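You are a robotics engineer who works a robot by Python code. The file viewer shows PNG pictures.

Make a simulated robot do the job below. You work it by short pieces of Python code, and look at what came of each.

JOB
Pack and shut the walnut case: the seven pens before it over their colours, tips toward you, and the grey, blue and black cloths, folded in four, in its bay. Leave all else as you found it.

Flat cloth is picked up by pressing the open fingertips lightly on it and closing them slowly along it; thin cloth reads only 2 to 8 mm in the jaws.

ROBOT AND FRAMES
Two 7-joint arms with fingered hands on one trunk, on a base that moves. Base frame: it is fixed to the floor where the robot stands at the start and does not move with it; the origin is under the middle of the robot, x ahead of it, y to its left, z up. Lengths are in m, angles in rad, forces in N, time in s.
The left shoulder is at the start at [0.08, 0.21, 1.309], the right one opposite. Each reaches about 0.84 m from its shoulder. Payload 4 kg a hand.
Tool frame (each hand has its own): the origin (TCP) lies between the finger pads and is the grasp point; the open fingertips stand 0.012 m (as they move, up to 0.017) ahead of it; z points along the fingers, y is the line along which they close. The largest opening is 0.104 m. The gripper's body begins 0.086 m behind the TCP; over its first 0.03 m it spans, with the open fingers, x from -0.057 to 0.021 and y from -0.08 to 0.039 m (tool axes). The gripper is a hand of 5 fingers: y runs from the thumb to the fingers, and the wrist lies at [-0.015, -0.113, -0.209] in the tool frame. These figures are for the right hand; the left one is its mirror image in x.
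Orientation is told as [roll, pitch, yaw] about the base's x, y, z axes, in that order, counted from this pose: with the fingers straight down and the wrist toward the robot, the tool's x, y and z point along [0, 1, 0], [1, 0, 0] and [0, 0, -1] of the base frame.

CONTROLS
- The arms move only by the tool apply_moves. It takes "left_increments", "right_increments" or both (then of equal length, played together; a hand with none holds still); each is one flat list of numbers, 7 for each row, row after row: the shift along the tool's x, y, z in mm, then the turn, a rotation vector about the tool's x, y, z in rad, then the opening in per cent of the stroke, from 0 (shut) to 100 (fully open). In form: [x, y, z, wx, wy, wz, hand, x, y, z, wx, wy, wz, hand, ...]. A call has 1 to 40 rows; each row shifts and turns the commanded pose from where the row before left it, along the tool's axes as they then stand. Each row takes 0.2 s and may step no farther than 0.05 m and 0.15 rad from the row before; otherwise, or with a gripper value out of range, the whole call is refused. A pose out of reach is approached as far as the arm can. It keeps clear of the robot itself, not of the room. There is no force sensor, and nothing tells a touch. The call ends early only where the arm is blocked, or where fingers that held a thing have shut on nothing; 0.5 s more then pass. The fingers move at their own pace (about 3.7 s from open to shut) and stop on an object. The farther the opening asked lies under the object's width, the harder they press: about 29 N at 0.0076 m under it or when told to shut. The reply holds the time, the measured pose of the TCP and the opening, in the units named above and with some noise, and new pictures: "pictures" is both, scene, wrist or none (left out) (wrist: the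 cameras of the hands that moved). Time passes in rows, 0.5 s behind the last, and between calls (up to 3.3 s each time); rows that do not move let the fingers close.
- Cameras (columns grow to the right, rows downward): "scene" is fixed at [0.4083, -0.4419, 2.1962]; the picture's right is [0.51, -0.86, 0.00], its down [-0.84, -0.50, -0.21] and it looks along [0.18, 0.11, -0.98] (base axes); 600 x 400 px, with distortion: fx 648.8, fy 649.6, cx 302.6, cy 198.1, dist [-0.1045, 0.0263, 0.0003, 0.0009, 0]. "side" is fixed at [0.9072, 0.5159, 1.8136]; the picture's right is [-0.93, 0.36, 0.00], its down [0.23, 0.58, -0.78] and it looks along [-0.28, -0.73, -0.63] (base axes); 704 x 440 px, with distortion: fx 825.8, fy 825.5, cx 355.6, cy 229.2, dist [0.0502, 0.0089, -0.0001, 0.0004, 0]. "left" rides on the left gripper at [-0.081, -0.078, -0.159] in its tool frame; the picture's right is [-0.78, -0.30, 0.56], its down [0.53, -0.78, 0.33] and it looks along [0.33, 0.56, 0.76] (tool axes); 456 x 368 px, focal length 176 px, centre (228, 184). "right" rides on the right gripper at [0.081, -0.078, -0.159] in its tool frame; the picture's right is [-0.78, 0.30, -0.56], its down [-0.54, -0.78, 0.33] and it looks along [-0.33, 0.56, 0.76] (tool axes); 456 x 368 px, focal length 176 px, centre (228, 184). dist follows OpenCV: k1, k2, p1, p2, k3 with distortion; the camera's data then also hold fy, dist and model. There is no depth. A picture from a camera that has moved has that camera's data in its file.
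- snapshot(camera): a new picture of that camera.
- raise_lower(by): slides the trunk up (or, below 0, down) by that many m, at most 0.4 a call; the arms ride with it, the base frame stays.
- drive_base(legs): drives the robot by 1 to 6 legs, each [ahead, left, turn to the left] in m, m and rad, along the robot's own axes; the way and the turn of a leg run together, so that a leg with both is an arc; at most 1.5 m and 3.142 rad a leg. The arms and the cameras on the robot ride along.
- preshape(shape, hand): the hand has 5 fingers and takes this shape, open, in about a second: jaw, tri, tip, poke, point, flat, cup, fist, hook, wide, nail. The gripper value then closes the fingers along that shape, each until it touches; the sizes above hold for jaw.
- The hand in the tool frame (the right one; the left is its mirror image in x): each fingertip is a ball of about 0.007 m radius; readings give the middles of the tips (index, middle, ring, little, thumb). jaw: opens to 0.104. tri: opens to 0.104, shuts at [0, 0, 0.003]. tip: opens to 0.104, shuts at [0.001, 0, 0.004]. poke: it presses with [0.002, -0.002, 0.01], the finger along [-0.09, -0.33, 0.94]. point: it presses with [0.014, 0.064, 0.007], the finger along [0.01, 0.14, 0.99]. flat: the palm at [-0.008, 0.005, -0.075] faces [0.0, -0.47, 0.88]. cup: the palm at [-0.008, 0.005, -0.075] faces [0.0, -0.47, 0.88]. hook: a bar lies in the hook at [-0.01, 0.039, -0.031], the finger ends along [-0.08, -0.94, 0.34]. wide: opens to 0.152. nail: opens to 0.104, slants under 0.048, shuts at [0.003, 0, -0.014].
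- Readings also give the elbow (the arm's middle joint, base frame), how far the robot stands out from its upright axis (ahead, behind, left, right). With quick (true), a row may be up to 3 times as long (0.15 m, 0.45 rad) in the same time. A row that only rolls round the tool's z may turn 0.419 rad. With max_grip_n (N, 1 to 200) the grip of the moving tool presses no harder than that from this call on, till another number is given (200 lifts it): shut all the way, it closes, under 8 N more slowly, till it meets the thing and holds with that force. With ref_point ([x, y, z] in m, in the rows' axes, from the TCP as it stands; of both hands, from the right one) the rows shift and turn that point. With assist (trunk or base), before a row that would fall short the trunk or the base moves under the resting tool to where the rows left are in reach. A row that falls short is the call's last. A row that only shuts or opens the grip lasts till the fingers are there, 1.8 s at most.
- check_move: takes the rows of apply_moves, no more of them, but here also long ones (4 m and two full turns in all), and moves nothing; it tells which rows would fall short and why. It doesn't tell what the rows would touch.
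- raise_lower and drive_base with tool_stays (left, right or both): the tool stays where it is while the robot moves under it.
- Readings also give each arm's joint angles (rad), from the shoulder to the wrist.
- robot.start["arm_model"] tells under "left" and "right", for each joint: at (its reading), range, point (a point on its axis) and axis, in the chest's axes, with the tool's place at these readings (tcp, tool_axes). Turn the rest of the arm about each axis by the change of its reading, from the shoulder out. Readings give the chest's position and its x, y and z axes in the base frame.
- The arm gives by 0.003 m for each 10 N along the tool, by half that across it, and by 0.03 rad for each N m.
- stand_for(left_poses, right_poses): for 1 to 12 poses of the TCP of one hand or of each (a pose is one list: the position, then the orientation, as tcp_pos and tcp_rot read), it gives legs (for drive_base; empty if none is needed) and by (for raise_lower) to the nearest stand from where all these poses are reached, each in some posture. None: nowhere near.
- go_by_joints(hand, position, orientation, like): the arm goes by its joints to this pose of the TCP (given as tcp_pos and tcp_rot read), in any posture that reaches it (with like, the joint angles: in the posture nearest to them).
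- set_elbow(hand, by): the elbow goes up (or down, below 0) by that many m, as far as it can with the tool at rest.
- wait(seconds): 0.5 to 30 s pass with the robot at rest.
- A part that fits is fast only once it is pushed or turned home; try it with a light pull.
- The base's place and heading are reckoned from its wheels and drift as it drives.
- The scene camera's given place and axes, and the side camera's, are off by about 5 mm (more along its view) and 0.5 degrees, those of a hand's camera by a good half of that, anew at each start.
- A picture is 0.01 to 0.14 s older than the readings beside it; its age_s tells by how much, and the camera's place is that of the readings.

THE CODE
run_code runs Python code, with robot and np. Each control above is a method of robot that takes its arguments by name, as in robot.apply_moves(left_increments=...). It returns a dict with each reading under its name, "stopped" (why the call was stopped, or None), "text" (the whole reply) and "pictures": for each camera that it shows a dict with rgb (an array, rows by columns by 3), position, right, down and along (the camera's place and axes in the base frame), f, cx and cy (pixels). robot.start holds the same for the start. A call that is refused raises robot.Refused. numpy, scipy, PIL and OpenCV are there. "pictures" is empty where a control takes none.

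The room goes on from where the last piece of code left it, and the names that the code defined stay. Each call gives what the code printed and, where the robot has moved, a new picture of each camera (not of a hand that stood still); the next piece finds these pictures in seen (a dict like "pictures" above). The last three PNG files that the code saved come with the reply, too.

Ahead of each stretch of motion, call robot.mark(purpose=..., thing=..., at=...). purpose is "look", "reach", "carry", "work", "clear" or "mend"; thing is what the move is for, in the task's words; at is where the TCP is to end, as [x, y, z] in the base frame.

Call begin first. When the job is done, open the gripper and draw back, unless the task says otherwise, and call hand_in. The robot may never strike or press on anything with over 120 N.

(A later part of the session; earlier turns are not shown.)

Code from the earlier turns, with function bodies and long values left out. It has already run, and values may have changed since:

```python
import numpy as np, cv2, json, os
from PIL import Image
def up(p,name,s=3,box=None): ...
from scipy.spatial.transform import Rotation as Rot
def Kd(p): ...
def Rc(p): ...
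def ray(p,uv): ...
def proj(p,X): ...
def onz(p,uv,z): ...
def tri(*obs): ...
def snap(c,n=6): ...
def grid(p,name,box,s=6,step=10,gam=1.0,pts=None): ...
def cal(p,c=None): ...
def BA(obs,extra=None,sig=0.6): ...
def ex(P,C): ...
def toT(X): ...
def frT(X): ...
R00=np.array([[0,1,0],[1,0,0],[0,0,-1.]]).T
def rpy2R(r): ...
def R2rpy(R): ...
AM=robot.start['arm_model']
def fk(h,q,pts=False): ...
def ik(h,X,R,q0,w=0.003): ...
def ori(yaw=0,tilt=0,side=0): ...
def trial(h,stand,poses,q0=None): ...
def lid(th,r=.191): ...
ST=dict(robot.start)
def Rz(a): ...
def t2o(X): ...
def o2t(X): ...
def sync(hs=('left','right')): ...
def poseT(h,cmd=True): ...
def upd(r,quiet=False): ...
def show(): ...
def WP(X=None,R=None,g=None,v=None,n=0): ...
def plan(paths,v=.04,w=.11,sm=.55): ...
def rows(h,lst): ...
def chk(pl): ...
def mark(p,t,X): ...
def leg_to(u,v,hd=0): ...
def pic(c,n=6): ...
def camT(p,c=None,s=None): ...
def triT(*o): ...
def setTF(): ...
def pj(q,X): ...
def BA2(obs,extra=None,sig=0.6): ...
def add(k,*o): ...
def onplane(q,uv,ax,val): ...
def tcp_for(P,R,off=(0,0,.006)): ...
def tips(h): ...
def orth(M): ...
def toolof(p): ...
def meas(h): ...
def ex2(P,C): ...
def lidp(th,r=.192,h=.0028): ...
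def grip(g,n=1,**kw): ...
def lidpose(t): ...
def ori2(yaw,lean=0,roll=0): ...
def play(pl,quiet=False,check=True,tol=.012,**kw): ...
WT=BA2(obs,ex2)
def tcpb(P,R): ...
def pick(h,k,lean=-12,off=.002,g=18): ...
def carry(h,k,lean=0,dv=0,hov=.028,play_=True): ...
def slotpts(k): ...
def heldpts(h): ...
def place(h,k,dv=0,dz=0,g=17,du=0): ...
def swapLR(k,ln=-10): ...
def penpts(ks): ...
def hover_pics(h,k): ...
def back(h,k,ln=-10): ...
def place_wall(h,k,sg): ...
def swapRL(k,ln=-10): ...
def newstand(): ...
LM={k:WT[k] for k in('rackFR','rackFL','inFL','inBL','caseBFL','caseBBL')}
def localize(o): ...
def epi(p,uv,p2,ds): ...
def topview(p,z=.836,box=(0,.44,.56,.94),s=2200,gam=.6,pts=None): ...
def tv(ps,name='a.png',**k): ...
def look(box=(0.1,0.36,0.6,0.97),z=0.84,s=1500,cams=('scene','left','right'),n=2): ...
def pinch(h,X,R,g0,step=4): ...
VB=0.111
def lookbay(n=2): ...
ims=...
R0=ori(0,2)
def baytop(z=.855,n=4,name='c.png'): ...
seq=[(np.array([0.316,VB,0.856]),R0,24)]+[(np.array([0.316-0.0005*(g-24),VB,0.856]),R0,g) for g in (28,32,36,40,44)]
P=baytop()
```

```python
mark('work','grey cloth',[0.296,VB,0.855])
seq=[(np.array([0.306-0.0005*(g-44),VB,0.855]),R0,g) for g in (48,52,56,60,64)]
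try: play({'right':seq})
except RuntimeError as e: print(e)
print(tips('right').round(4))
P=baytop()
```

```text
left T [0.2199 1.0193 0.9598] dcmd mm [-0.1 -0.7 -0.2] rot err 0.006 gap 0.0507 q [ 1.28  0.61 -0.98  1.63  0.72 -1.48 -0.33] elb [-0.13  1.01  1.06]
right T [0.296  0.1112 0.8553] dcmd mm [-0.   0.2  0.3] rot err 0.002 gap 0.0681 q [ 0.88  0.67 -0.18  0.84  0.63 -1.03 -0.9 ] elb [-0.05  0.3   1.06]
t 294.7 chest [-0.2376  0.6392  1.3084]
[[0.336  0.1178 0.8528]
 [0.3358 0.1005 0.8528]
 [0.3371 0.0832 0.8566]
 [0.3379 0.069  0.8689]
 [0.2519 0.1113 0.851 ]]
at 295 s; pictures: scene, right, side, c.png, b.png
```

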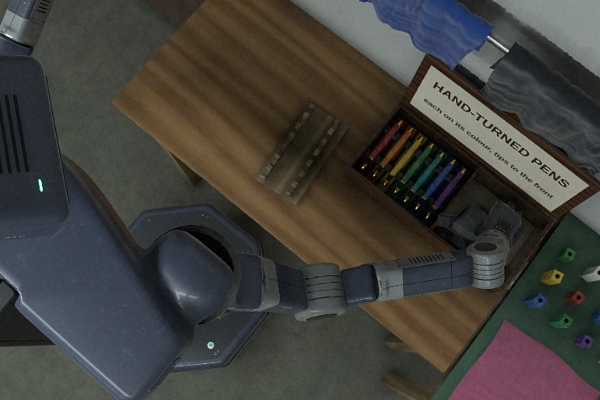

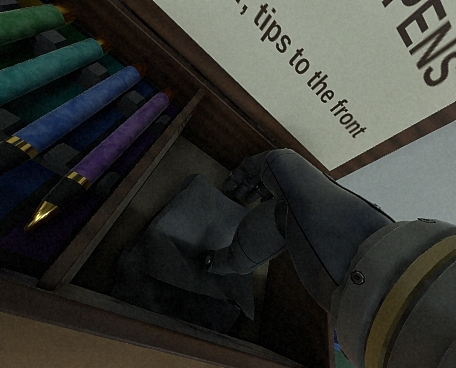

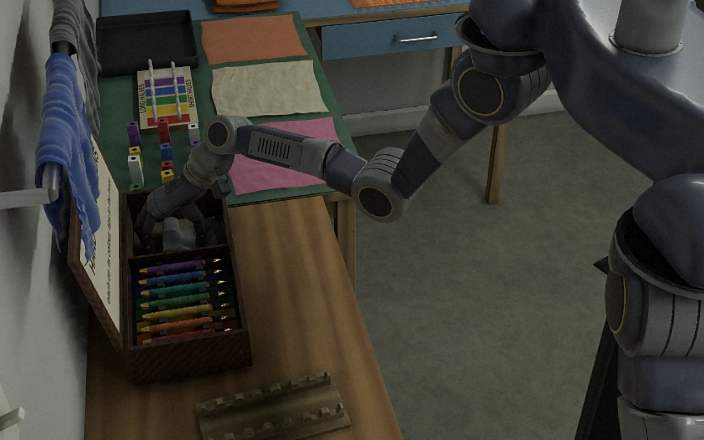

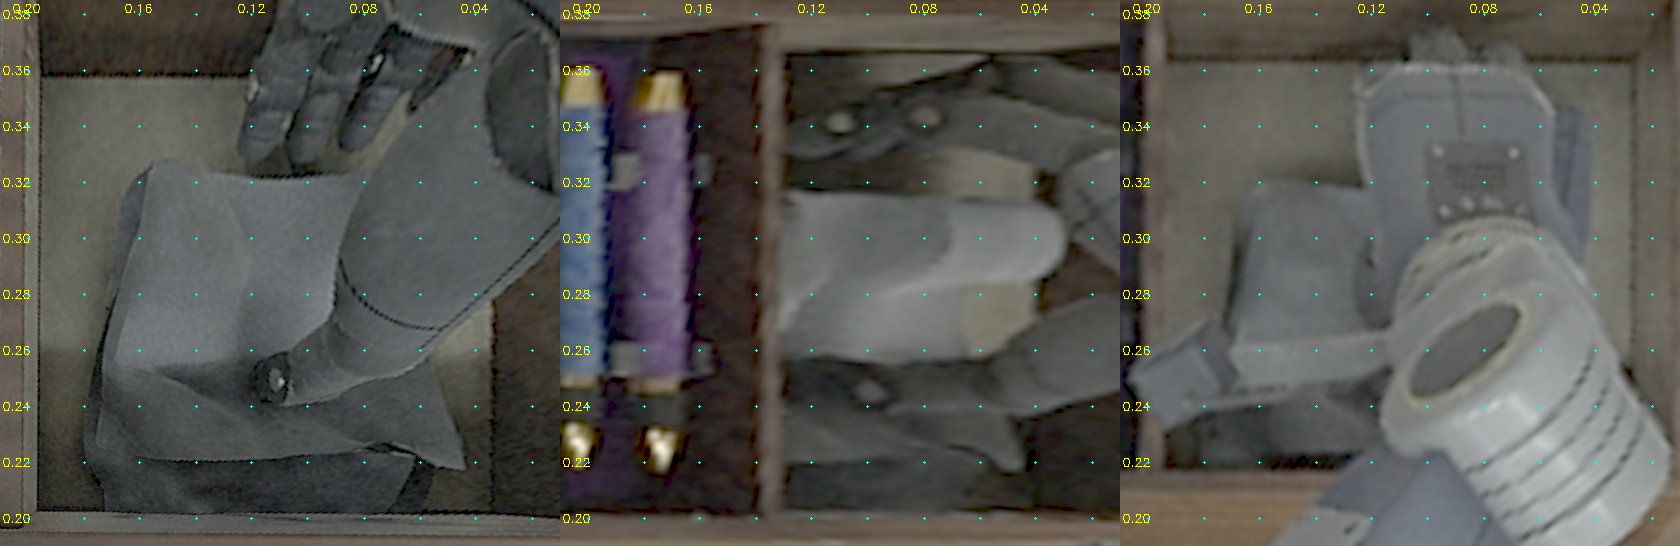

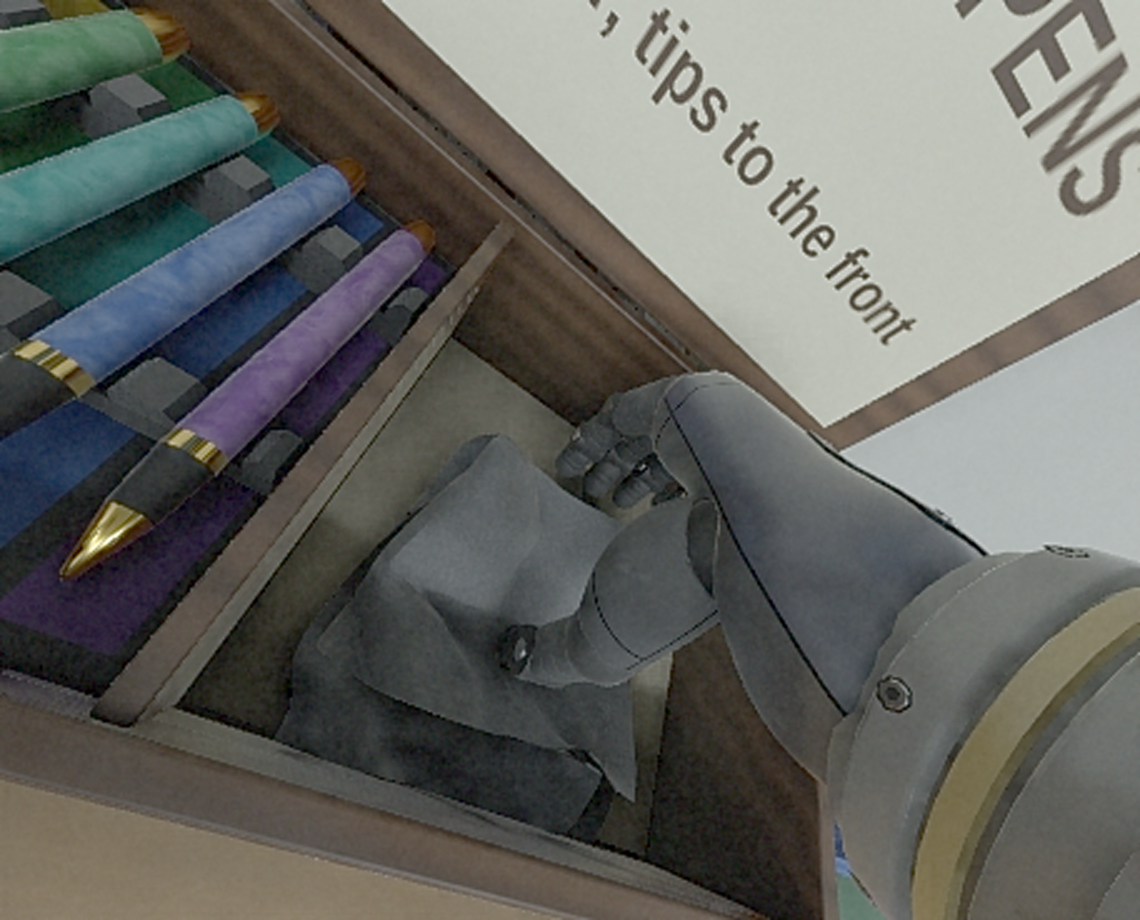

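```python
mark('clear','grey cloth',[0.28,0.12,0.96])
play(plan({'right':[WP([0.298,VB,0.875],v=.008),WP([0.295,VB,0.92],v=.025),WP([0.28,0.12,0.96],ori(0,8),v=.03)]}))
P=baytop()
```

```text
left T [0.2201 1.0192 0.9598] dcmd mm [ 0.1 -0.8 -0.2] rot err 0.006 gap 0.0507 q [ 1.28  0.61 -0.98  1.63  0.72 -1.47 -0.33] elb [-0.13  1.01  1.06]
right T [0.2798 0.1205 0.9603] dcmd mm [-0.2  0.5  0.3] rot err 0.007 gap 0.0676 q [ 0.93  0.61 -0.15  1.25  0.64 -1.27 -0.79] elb [-0.07  0.3   1.05]
t 296.7 chest [-0.2376  0.6392  1.3084]
at 297 s; pictures: scene, right, side, c.png, b.png
```

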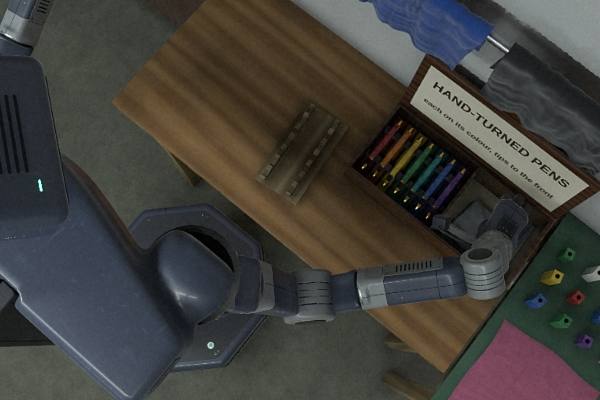

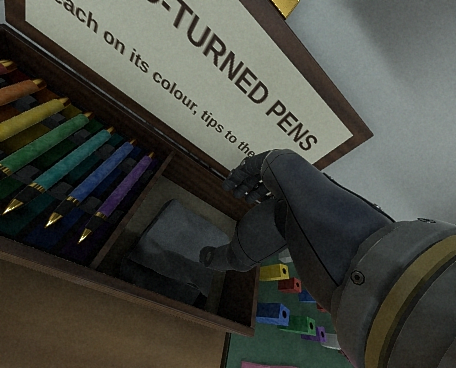

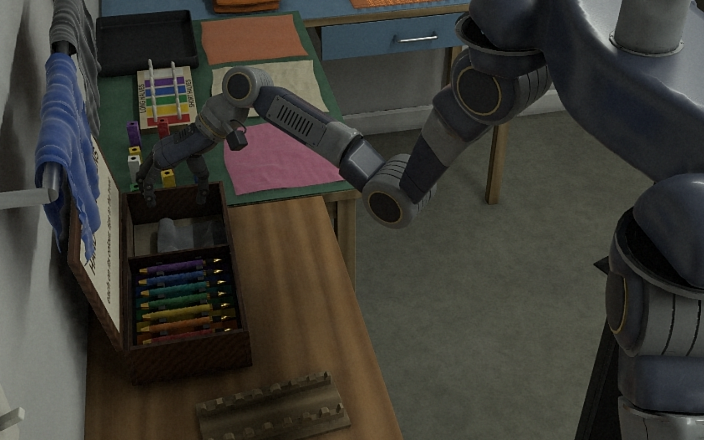

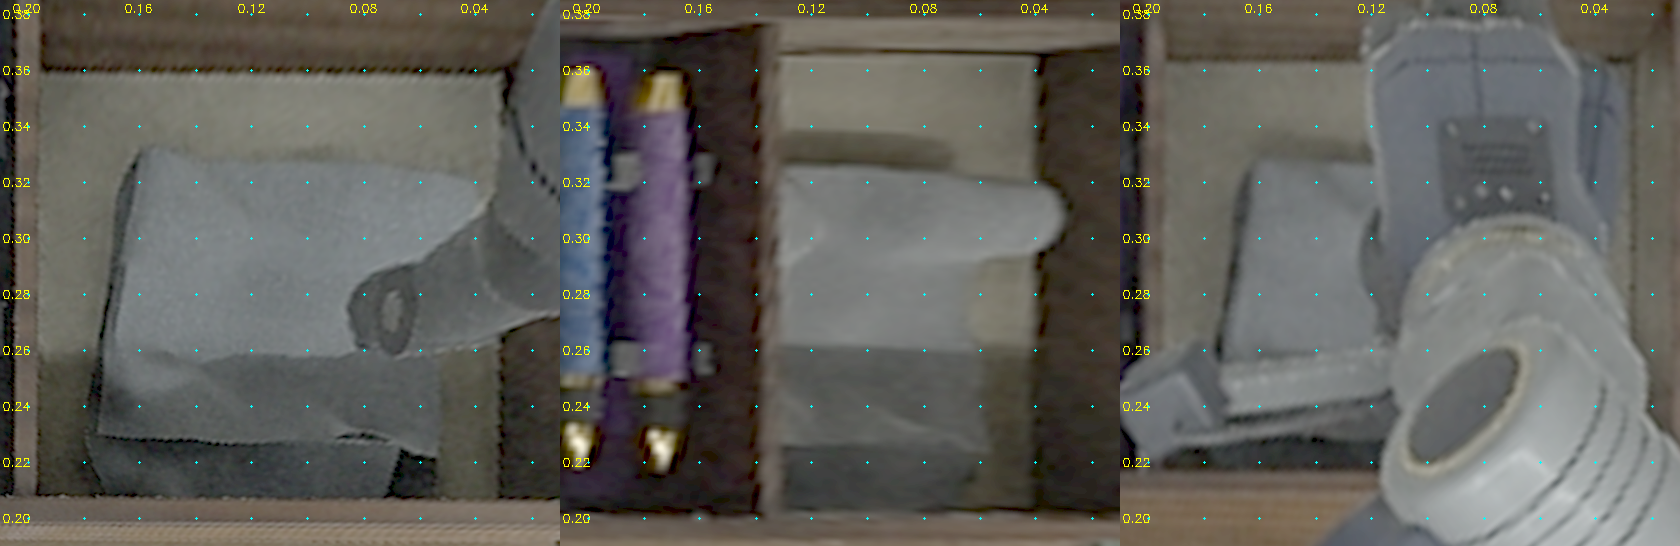

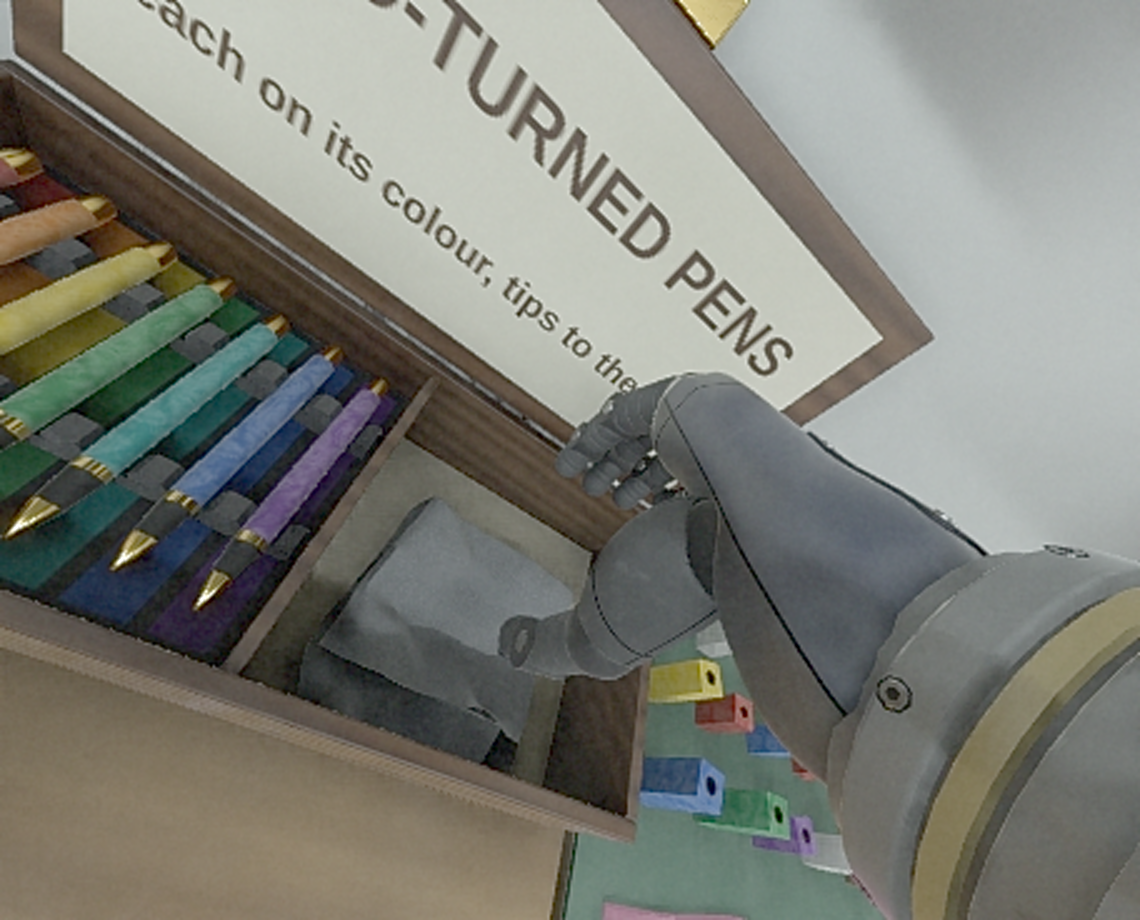

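```python
ps=pic('scene',10); pd=pic('side',10)
Bl=[(0.37,0.569,1.21),(0.367,0.352,1.193),(0.393,0.572,1.234),(0.364,0.295,1.199),(0.363,0.070,1.21)]
grid(camT(pd),'a.png',(15,0,135,290),s=5,gam=.6,pts=np.array(Bl))
grid(camT(ps),'b.png',(350,0,600,190),s=6,gam=.6,pts=np.array(Bl))
for h in AM: print(h,np.round(AM[h]['range'],2).tolist())
```

```text
left [[-1.87, 1.87], [-1.15, 2.16], [-2.57, 2.57], [0.03, 2.57], [-2.86, 2.86], [-2.01, 2.01], [-3.0, 3.0]]
right [[-1.87, 1.87], [-1.15, 2.16], [-2.57, 2.57], [0.03, 2.57], [-2.86, 2.86], [-2.01, 2.01], [-3.0, 3.0]]
at 297 s; pictures: a.png, b.png
```

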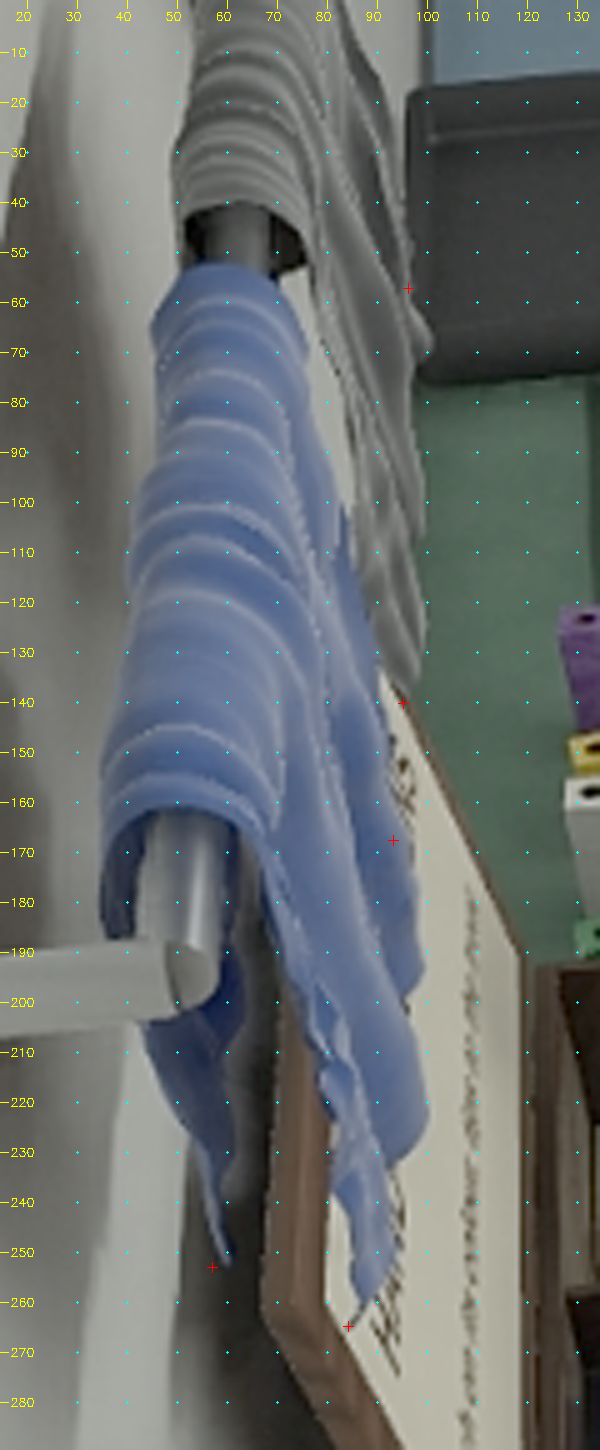

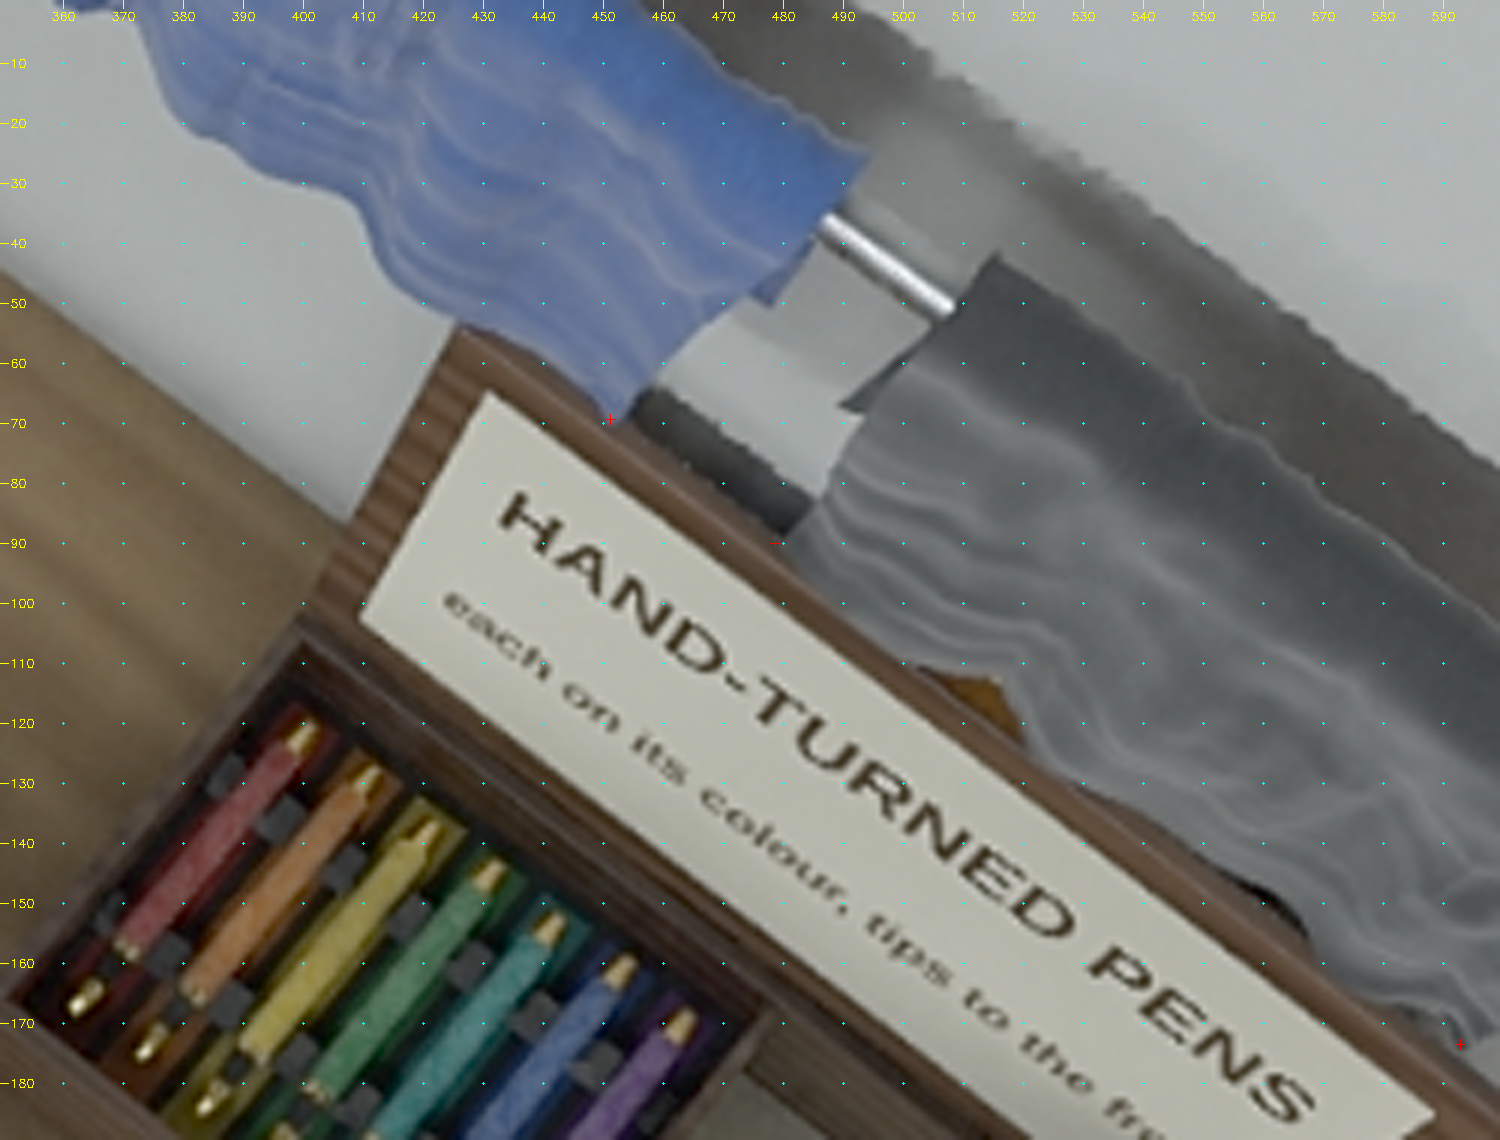

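```python
def oy(yaw,t,roll=0): return ori2(yaw,t,roll)
print(np.round(oy(20,125),2))
PR=np.array([0.365,0.371,1.213]); PL=np.array([0.367,0.551,1.228])
RR_=oy(20,125); RL_=oy(-25,125)
CH=np.array([-0.2376,0.6395,1.3084])
app={'right':[WP([0.25,0.18,1.03],oy(5,30),g=65),WP([0.26,0.30,1.15],oy(15,85)),WP(PR-[0.07,0.01,0],RR_)],
     'left':[WP([0.22,0.88,1.05],oy(-20,35),g=65),WP([0.25,0.68,1.17],oy(-25,85)),WP(PL-[0.07,-0.02,0],RL_)]}
pl=plan(app,v=.04,w=.12); chk(pl)
Q={}
for h in pl: Q[h]=trial(h,CH,[(X,R) for X,R,g in pl[h][::2]]+[(PR if h=='right' else PL,RR_ if h=='right' else RL_)],np.array(ST[h+'_joint angles']))
```

```text
[[-0.34 -0.54  0.77]
 [ 0.94 -0.2   0.28]
 [ 0.    0.82  0.57]]
23 rows: every row is in reach
left fingertips at the last pose, as now bent (base frame): [[0.847, -0.214, 1.253], [0.856, -0.2, 1.253], [0.862, -0.184, 1.251], [0.862, -0.165, 1.245], [0.881, -0.229, 1.197]]
right fingertips at the last pose, as now bent (base frame): [[0.811, -0.421, 1.248], [0.814, -0.438, 1.248], [0.814, -0.455, 1.246], [0.807, -0.471, 1.24], [0.857, -0.418, 1.181]]
right [0.279 0.123 0.963] err 0.0000 [ 0.93  0.61 -0.15  1.24  0.65 -1.27 -0.79] elbow [-0.07  0.3   1.05] wrist [0.13 0.11 1.15]
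right [0.27  0.139 0.982] err 0.0000 [ 0.95  0.53 -0.12  1.37  0.73 -1.27 -0.84] elbow [-0.08  0.32  1.04] wrist [0.11 0.12 1.15]
right [0.261 0.157 1.003] err 0.0000 [ 0.96  0.44 -0.09  1.5   0.83 -1.27 -0.89] elbow [-0.1   0.34  1.03] wrist [0.08 0.13 1.16]
right [0.253 0.175 1.025] err 0.0000 [ 0.98  0.37 -0.06  1.6   0.95 -1.27 -0.94] elbow [-0.11  0.36  1.02] wrist [0.06 0.14 1.15]
right [0.252 0.201 1.051] err 0.0000 [ 0.97  0.27 -0.02  1.66  1.15 -1.21 -1.05] elbow [-0.13  0.38  1.01] wrist [0.03 0.16 1.14]
right [0.254 0.229 1.079] err 0.0000 [ 0.94  0.17  0.01  1.69  1.41 -1.13 -1.22] elbow [-0.14  0.4   1.01] wrist [0.02 0.18 1.12]
right [0.256 0.257 1.107] err 0.0000 [ 0.89  0.1   0.01  1.68  1.7  -1.07 -1.43] elbow [-0.15  0.42  1.01] wrist [0.03 0.2  1.09]
right [0.259 0.286 1.136] err 0.0001 [ 0.82  0.06 -0.    1.64  2.01 -1.05 -1.67] elbow [-0.16  0.43  1.01] wrist [0.04 0.22 1.07]
right [0.266 0.31  1.16 ] err 0.0001 [ 0.72  0.07 -0.03  1.54  2.33 -1.08 -1.94] elbow [-0.16  0.43  1.01] wrist [0.07 0.24 1.04]
right [0.277 0.33  1.181] err 0.0001 [ 0.57  0.13 -0.03  1.4   2.62 -1.17 -2.19] elbow [-0.14  0.42  1.01] wrist [0.12 0.26 1.02]
right [0.289 0.35  1.201] err 0.0001 [ 0.36  0.25  0.05  1.22  2.83 -1.34 -2.38] elbow [-0.11  0.41  1.01] wrist [0.17 0.29 1.  ]
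right [0.295 0.361 1.213] err 0.0001 [ 0.14  0.34  0.27  1.11  2.84 -1.47 -2.41] elbow [-0.08  0.42  1.02] wrist [0.2  0.31 1.  ]
right [0.365 0.371 1.213] err 0.0001 [ 0.07  0.59  0.4   0.77  2.72 -1.56 -2.46] elbow [-0.01  0.43  1.05] wrist [0.27 0.32 1.  ]
left [0.22  1.014 0.964] err 0.0000 [ 1.29  0.59 -0.97  1.66  0.73 -1.47 -0.34] elbow [-0.13  1.01  1.05] wrist [0.13 1.05 1.18]
left [0.22  0.975 0.989] err 0.0000 [ 1.36  0.4  -0.93  1.84  0.74 -1.41 -0.45] elbow [-0.15  0.96  1.03] wrist [0.09 1.03 1.18]
left [0.22  0.933 1.016] err 0.0000 [ 1.38  0.17 -0.84  1.98  0.78 -1.34 -0.64] elbow [-0.17  0.89  1.01] wrist [0.06 1.   1.18]
left [0.22  0.891 1.043] err 0.0000 [ 1.33 -0.06 -0.73  2.08  0.89 -1.25 -0.87] elbow [-0.18  0.82  1.01] wrist [0.03 0.97 1.16]
left [0.225 0.845 1.071] err 0.0000 [ 1.25 -0.24 -0.67  2.12  1.03 -1.12 -1.07] elbow [-0.2   0.77  1.02] wrist [0.02 0.94 1.14]
left [0.232 0.798 1.099] err 0.0000 [ 1.17 -0.38 -0.68  2.11  1.21 -0.97 -1.3 ] elbow [-0.22  0.74  1.04] wrist [0.02 0.9  1.12]
left [0.239 0.751 1.127] err 0.0001 [ 1.13 -0.47 -0.77  2.05  1.47 -0.85 -1.61] elbow [-0.24  0.72  1.05] wrist [0.03 0.86 1.1 ]
left [0.246 0.704 1.156] err 0.0001 [ 1.2  -0.54 -0.95  1.94  1.74 -0.84 -1.97] elbow [-0.23  0.7   1.06] wrist [0.05 0.81 1.08]
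left [0.258 0.662 1.179] err 0.0001 [ 1.38 -0.61 -1.16  1.75  1.95 -0.98 -2.28] elbow [-0.21  0.68  1.07] wrist [0.08 0.76 1.06]
left [0.273 0.627 1.198] err 0.0001 [ 1.62 -0.69 -1.36  1.49  2.07 -1.21 -2.52] elbow [-0.17  0.66  1.08] wrist [0.12 0.71 1.04]
left [0.288 0.591 1.217] err 0.0029 [ 1.85 -0.76 -1.56  1.18  2.15 -1.44 -2.72] elbow [-0.12  0.65  1.09] wrist [0.17 0.66 1.02]
left [0.297 0.571 1.228] err 0.0239 [ 1.85 -0.82 -1.57  1.12  2.16 -1.49 -2.8 ] elbow [-0.12  0.63  1.1 ] wrist [0.17 0.63 1.03]
left [0.367 0.551 1.228] err 0.0692 [ 1.85 -0.91 -1.57  1.12  2.1  -1.29 -2.84] elbow [-0.11  0.62  1.12] wrist [0.18 0.61 1.06]
at 297 s; pictures: scene, side
```

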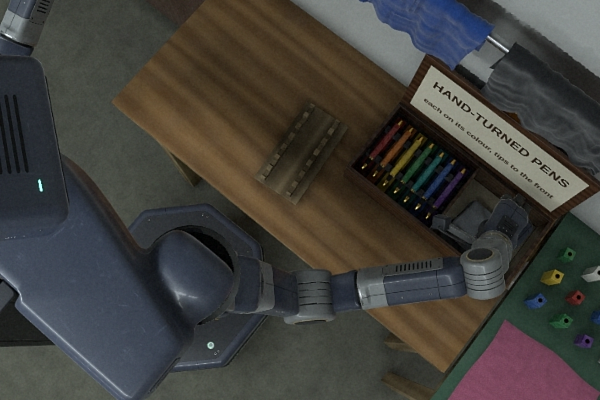

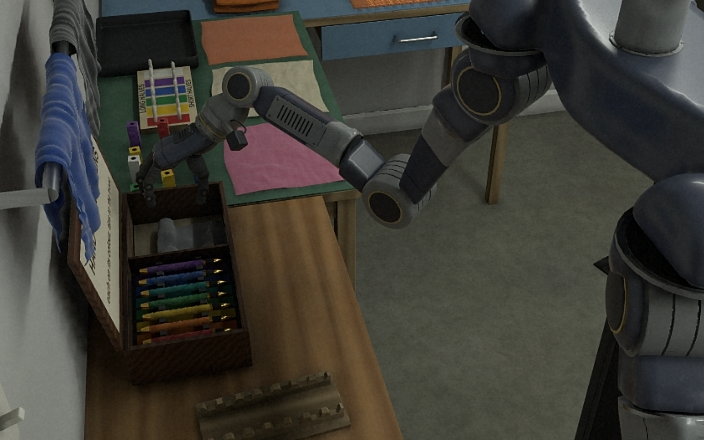

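```python
def oc(t,rho,yaw=0):
    "pitch t about v; fingers turned by rho toward +v about the closing axis"
    return Rot.from_euler('z',yaw,degrees=True).as_matrix()@Rot.from_euler('y',-t,degrees=True).as_matrix()@Rot.from_euler('x',rho,degrees=True).as_matrix()@R00
show()
SB=np.array([-0.265,0.461]); off=np.array([-0.2376-SB[0],0.6395-SB[1],0])
RHO=33
preR=PR-[0.09,0.0,0]+off; preL=PL-[0.09,0.0,0]+off
app={'right':[WP([0.26,0.22,1.03],oc(30,15),g=65),WP([0.27,0.42,1.14],oc(80,RHO)),WP(preR,oc(125,RHO))],
     'left':[WP([0.24,0.94,1.04],oc(30,-20),g=65),WP([0.27,0.81,1.15],oc(80,-RHO)),WP(preL,oc(125,-RHO))]}
pl=plan(app,v=.04,w=.12)
ext={'right':[(PR+off,oc(125,RHO),65),(PR+off+[-.07,0,-.01],oc(100,RHO),65),(PR+off+[-.14,0,-.05],oc(65,RHO),65),(PR+off+[-.15,0,-.07],oc(25,RHO),65)],
     'left':[(PL+off,oc(125,-RHO),65),(PL+off+[-.07,0,-.02],oc(100,-RHO),65),(PL+off+[-.14,0,-.065],oc(65,-RHO),65),(PL+off+[-.15,0,-.085],oc(25,-RHO),65)]}
chk({h:pl[h]+ext[h] for h in pl})
for h in pl: Q[h]=trial(h,CH,[(X,R) for X,R,g in pl[h][::3]+ext[h]],np.array(ST[h+'_joint angles']))
```

```text
left T [0.2201 1.0192 0.9598] dcmd mm [ 0.1 -0.8 -0.2] rot err 0.006 gap 0.0507 q [ 1.28  0.61 -0.98  1.63  0.72 -1.47 -0.33] elb [-0.13  1.01  1.06]
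right T [0.2798 0.1205 0.9603] dcmd mm [-0.2  0.5  0.3] rot err 0.007 gap 0.0676 q [ 0.93  0.61 -0.15  1.25  0.64 -1.27 -0.79] elb [-0.07  0.3   1.05]
t 296.7 chest [-0.2376  0.6392  1.3084]
27 rows: every row is in reach
left fingertips at the last pose, as now bent (base frame): [[0.863, -0.064, 1.153], [0.869, -0.05, 1.145], [0.874, -0.034, 1.14], [0.877, -0.015, 1.142], [0.805, -0.049, 1.122]]
right fingertips at the last pose, as now bent (base frame): [[0.843, -0.227, 1.16], [0.845, -0.242, 1.151], [0.846, -0.258, 1.146], [0.843, -0.276, 1.149], [0.771, -0.222, 1.123]]
right [0.279 0.124 0.963] err 0.0000 [ 0.92  0.61 -0.15  1.24  0.65 -1.27 -0.79] elbow [-0.07  0.3   1.05] wrist [0.13 0.11 1.15]
right [0.27  0.169 0.994] err 0.0000 [ 0.94  0.49 -0.1   1.42  0.84 -1.31 -0.8 ] elbow [-0.09  0.33  1.03] wrist [0.1  0.13 1.15]
right [0.261 0.216 1.027] err 0.0000 [ 0.94  0.36 -0.05  1.57  1.04 -1.31 -0.81] elbow [-0.11  0.36  1.02] wrist [0.07 0.15 1.15]
right [0.263 0.288 1.067] err 0.0000 [ 0.88  0.18 -0.04  1.69  1.37 -1.2  -0.99] elbow [-0.14  0.4   1.01] wrist [0.05 0.2  1.12]
right [0.267 0.362 1.108] err 0.0001 [ 0.79  0.04 -0.1   1.7   1.76 -1.08 -1.32] elbow [-0.17  0.43  1.01] wrist [0.06 0.25 1.08]
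right [0.273 0.433 1.147] err 0.0001 [ 0.65  0.02 -0.21  1.62  2.19 -1.05 -1.78] elbow [-0.17  0.44  1.01] wrist [0.1  0.31 1.05]
right [0.288 0.49  1.18 ] err 0.0001 [ 0.41  0.14 -0.23  1.43  2.57 -1.15 -2.31] elbow [-0.14  0.42  1.01] wrist [0.15 0.36 1.03]
right [0.301 0.544 1.21 ] err 0.0001 [ 0.12  0.34 -0.12  1.17  2.72 -1.39 -2.67] elbow [-0.08  0.42  1.02] wrist [0.22 0.42 1.02]
right [0.392 0.549 1.213] err 0.0001 [-0.    0.72  0.04  0.63  2.66 -1.57 -2.74] elbow [0.02 0.43 1.07] wrist [0.32 0.42 1.02]
right [0.322 0.549 1.203] err 0.0001 [-0.03  0.2   0.07  1.47  2.52 -0.91 -2.34] elbow [-0.12  0.43  1.01] wrist [0.18 0.42 1.06]
right [0.252 0.549 1.163] err 0.0004 [-0.03 -0.15  0.06  2.05  1.54 -0.48 -1.14] elbow [-0.22  0.43  1.02] wrist [0.05 0.42 1.13]
right [0.242 0.549 1.143] err 0.0002 [-0.07  0.2   0.12  2.2   0.5  -1.29  0.18] elbow [-0.12  0.44  1.01] wrist [0.07 0.42 1.25]
left [0.221 1.016 0.964] err 0.0000 [ 1.29  0.59 -0.96  1.64  0.74 -1.47 -0.34] elbow [-0.13  1.01  1.05] wrist [0.14 1.05 1.18]
left [0.23  0.981 0.999] err 0.0000 [ 1.37  0.38 -0.85  1.8   0.83 -1.36 -0.42] elbow [-0.15  0.95  1.02] wrist [0.09 1.05 1.18]
left [0.239 0.943 1.037] err 0.0000 [ 1.37  0.13 -0.72  1.91  0.99 -1.21 -0.57] elbow [-0.17  0.88  1.01] wrist [0.05 1.03 1.15]
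left [0.25  0.896 1.077] err 0.0001 [ 1.31 -0.05 -0.65  1.93  1.28 -1.08 -0.9 ] elbow [-0.18  0.82  1.01] wrist [0.04 1.   1.12]
left [0.261 0.847 1.118] err 0.0001 [ 1.25 -0.12 -0.69  1.86  1.67 -0.98 -1.31] elbow [-0.19  0.81  1.01] wrist [0.06 0.97 1.09]
left [0.274 0.802 1.158] err 0.0001 [ 1.15 -0.05 -0.82  1.71  2.17 -0.93 -1.83] elbow [-0.18  0.83  1.01] wrist [0.1  0.93 1.06]
left [0.289 0.766 1.192] err 0.0002 [ 0.77  0.16 -0.73  1.49  2.69 -1.04 -2.43] elbow [-0.14  0.88  1.01] wrist [0.15 0.89 1.04]
left [0.303 0.733 1.225] err 0.0001 [ 0.31  0.37 -0.41  1.22  2.84 -1.31 -2.73] elbow [-0.07  0.89  1.02] wrist [0.22 0.86 1.04]
left [0.394 0.73  1.228] err 0.0001 [ 0.07  0.72 -0.16  0.68  2.8  -1.51 -2.77] elbow [0.02 0.87 1.07] wrist [0.32 0.86 1.04]
left [0.324 0.73  1.208] err 0.0001 [ 0.11  0.21 -0.12  1.48  2.57 -0.88 -2.36] elbow [-0.12  0.86  1.01] wrist [0.18 0.86 1.07]
left [0.254 0.73  1.163] err 0.0004 [ 0.13 -0.15 -0.09  2.04  1.51 -0.49 -1.13] elbow [-0.22  0.84  1.01] wrist [0.05 0.86 1.13]
left [0.244 0.73  1.143] err 0.0002 [ 0.06  0.21 -0.04  2.19  0.5  -1.27  0.21] elbow [-0.12  0.85  1.01] wrist [0.07 0.86 1.25]
at 297 s; pictures: scene, side
```

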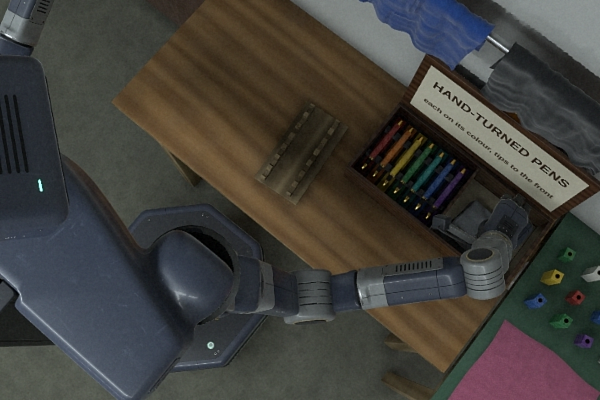

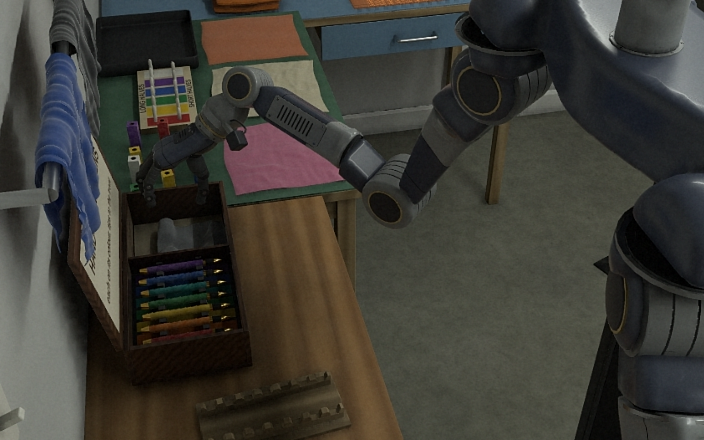

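```python
mark('reach','blue cloth',PR)
play(pl)
r=robot.drive_base(legs=[leg_to(*SB)]); upd(r,True); newstand()
P={c:pic(c,4) for c in ('scene','side','left','right')}
Image.fromarray(np.hstack([cv2.resize((255*(P[c]['rgb']/255.)**.7).astype(np.uint8),None,fx=2,fy=2,interpolation=cv2.INTER_CUBIC) for c in ('left','right')])).save('a.png')
print({k:np.round(v,3) for k,v in LM.items()} if isinstance(LM,dict) else LM); print(WT)
```

```text
left T [0.3038 0.7283 1.2243] dcmd mm [-0.6 -1.2 -3.7] rot err 0.006 gap 0.0668 q [ 0.29  0.39 -0.42  1.19  2.85 -1.34 -2.76] elb [-0.07  0.89  1.02]
right T [0.3017 0.5499 1.2127] dcmd mm [-0.7  0.4 -0.3] rot err 0.004 gap 0.0676 q [ 0.18  0.36 -0.22  1.17  2.77 -1.4  -2.72] elb [-0.08  0.41  1.02]
t 302.4 chest [-0.2374  0.6395  1.3083]
left T [0.281  0.5476 1.2245] dcmd mm [0. 0. 0.] rot err 0.000 gap 0.0668 q [ 0.29  0.39 -0.42  1.18  2.85 -1.35 -2.76] elb [-0.09  0.71  1.02]
right T [0.2772 0.3688 1.2126] dcmd mm [0. 0. 0.] rot err 0.000 gap 0.0676 q [ 0.18  0.36 -0.22  1.17  2.77 -1.4  -2.73] elb [-0.1   0.23  1.02]
t 304.5 chest [-0.2612  0.4633  1.3083]
{'rackFR': array([0.081, 0.453, 0.835]), 'rackFL': array([0.069, 0.56 , 0.835]), 'inFL': array([0.203, 0.407, 0.913]), 'inBL': array([0.368, 0.406, 0.913]), 'caseBFL': array([0.195, 0.414, 0.836]), 'caseBBL': array([0.377, 0.414, 0.835]), 'A': array([0.383, 0.692, 0.841]), 'B': array([0.246, 0.73 , 0.839]), 'tFL': array([0.003, 0.919, 0.835]), 'rackBL': array([0.277, 0.583, 0.836])}
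{'caseTFL': array([0.1957, 0.4146, 0.9235]), 'caseTBL': array([0.3767, 0.414 , 0.923 ]), 'caseBFL': array([0.1953, 0.4141, 0.8356]), 'caseBBL': array([0.3767, 0.414 , 0.8354]), 'caseTFR': array([0.1966, 0.0157, 0.9233]), 'caseTBR': array([0.377 , 0.0159, 0.9235]), 'tabFL': array([0.1771, 0.245 , 0.9209]), 'tabFR': array([0.1771, 0.1855, 0.9208]), 'tabBL': array([0.1932, 0.245 , 0.9226]), 'tableFR': array([ 0.0027, -0.0019,  0.834 ]), 'pinkBL': array([ 0.1687, -0.0396,  0.8345]), 'blueR': array([0.3669, 0.3508, 1.1926]), 'blackL': array([0.3644, 0.2935, 1.1985]), 'blackR': array([0.3631, 0.0682, 1.2087]), 'orangeTip': array([0.103 , 0.4427, 0.8564]), 'orangeEnd': array([0.0888, 0.5774, 0.8577]), 'tealTip': array([0.2688, 0.4601, 0.8577]), 'blueEnd': array([0.1303, 0.4446, 0.8594]), 'rackFR': array([0.0808, 0.4526, 0.8355]), 'rackFL': array([0.0691, 0.5603, 0.8353]), 'hole_y': array([ 0.2942, -0.0585,  0.8946]), 'hole_b': array([ 0.2321, -0.059 ,  0.894 ]), 'hole_r': array([ 0.2939, -0.1249,  0.872 ]), 'hole_g': array([ 0.2322, -0.1243,  0.8946]), 'greyCorner': array([0.3834, 0.6918, 0.8381]), 'caseBFR': array([0.1961, 0.0143, 0.8327]), 'tabBR': array([0.1931, 0.186 , 0.9226]), 'yBL': array([0.3633, 0.3438, 0.8767]), 'yBR': array([0.3637, 0.3218, 0.876 ]), 'oBL': array([0.3637, 0.3718, 0.8764]), 'oBR': array([0.3629, 0.3502, 0.8771]), 'pBL': array([0.3634, 0.2311, 0.8759]), 'pBR': array([0.3628, 0.2108, 0.8778]), 'divF': array([0.2038, 0.2054, 0.9123]), 'divB': array([0.3694, 0.2016, 0.9076]), 'inFL': array([0.203 , 0.4073, 0.913 ]), 'inBL': array([0.3681, 0.4063, 0.913 ]), 'bayBR': array([0.3683, 0.0237, 0.8437])}
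at 304 s; pictures: scene, right, left, side, a.png
```

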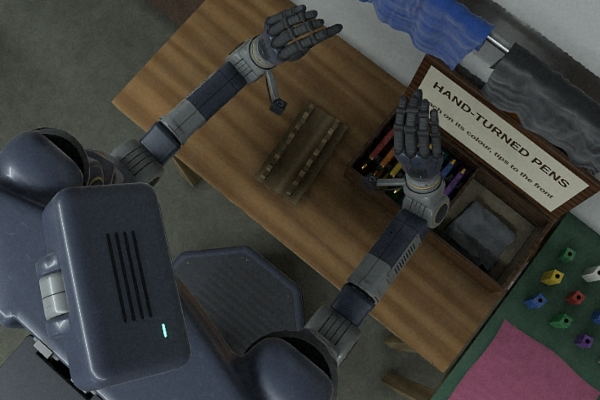

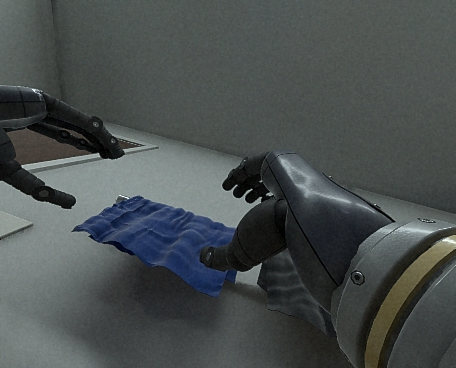

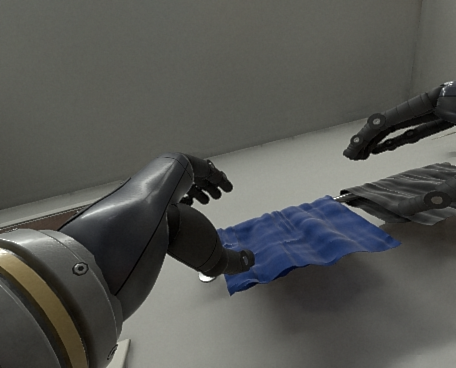

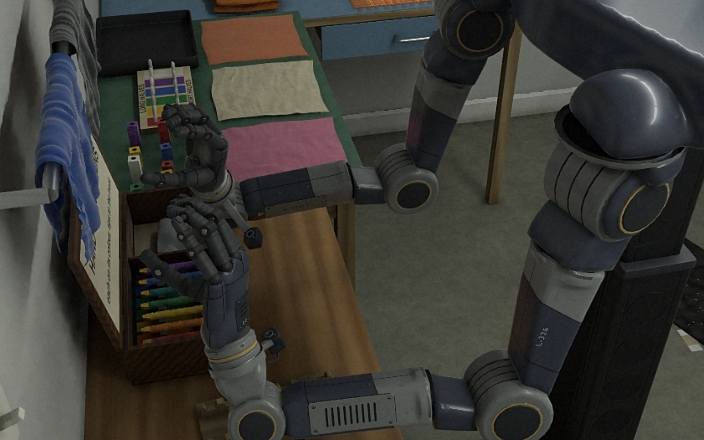

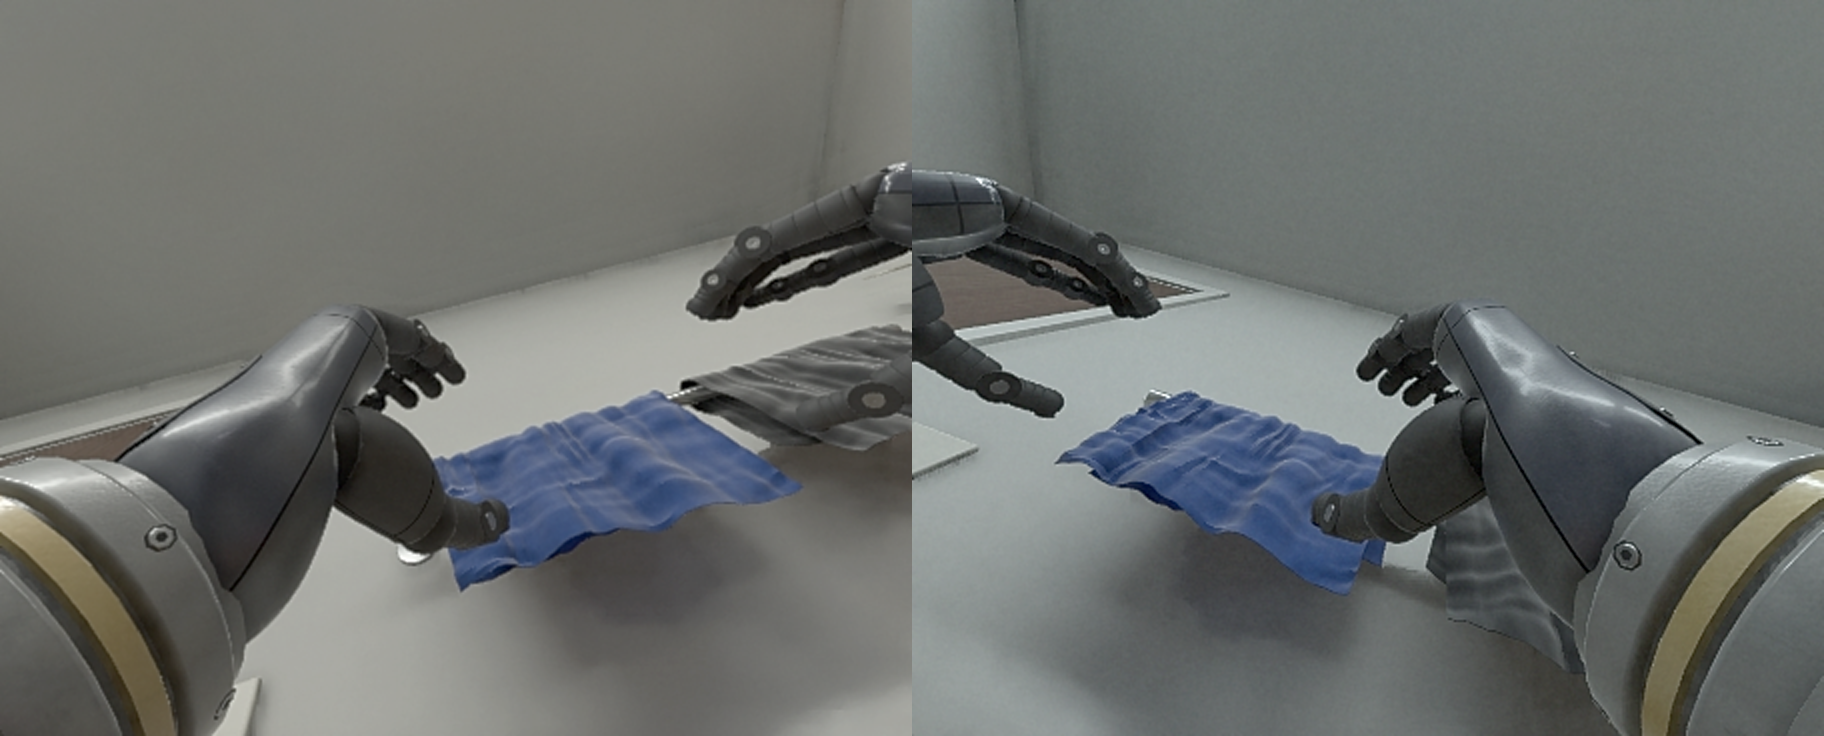

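```python
P={c:pic(c,8) for c in ('left','right')}
K=np.array([WT['blueR'],(0.37,0.569,1.21),(0.393,0.572,1.234),WT['blackL']])
grid(camT(P['left']),'a.png',(205,185,415,305),s=7,gam=.6,pts=K)
grid(camT(P['right']),'b.png',(60,185,280,320),s=7,gam=.6,pts=K)
```

```text
at 304 s; pictures: a.png, b.png
```

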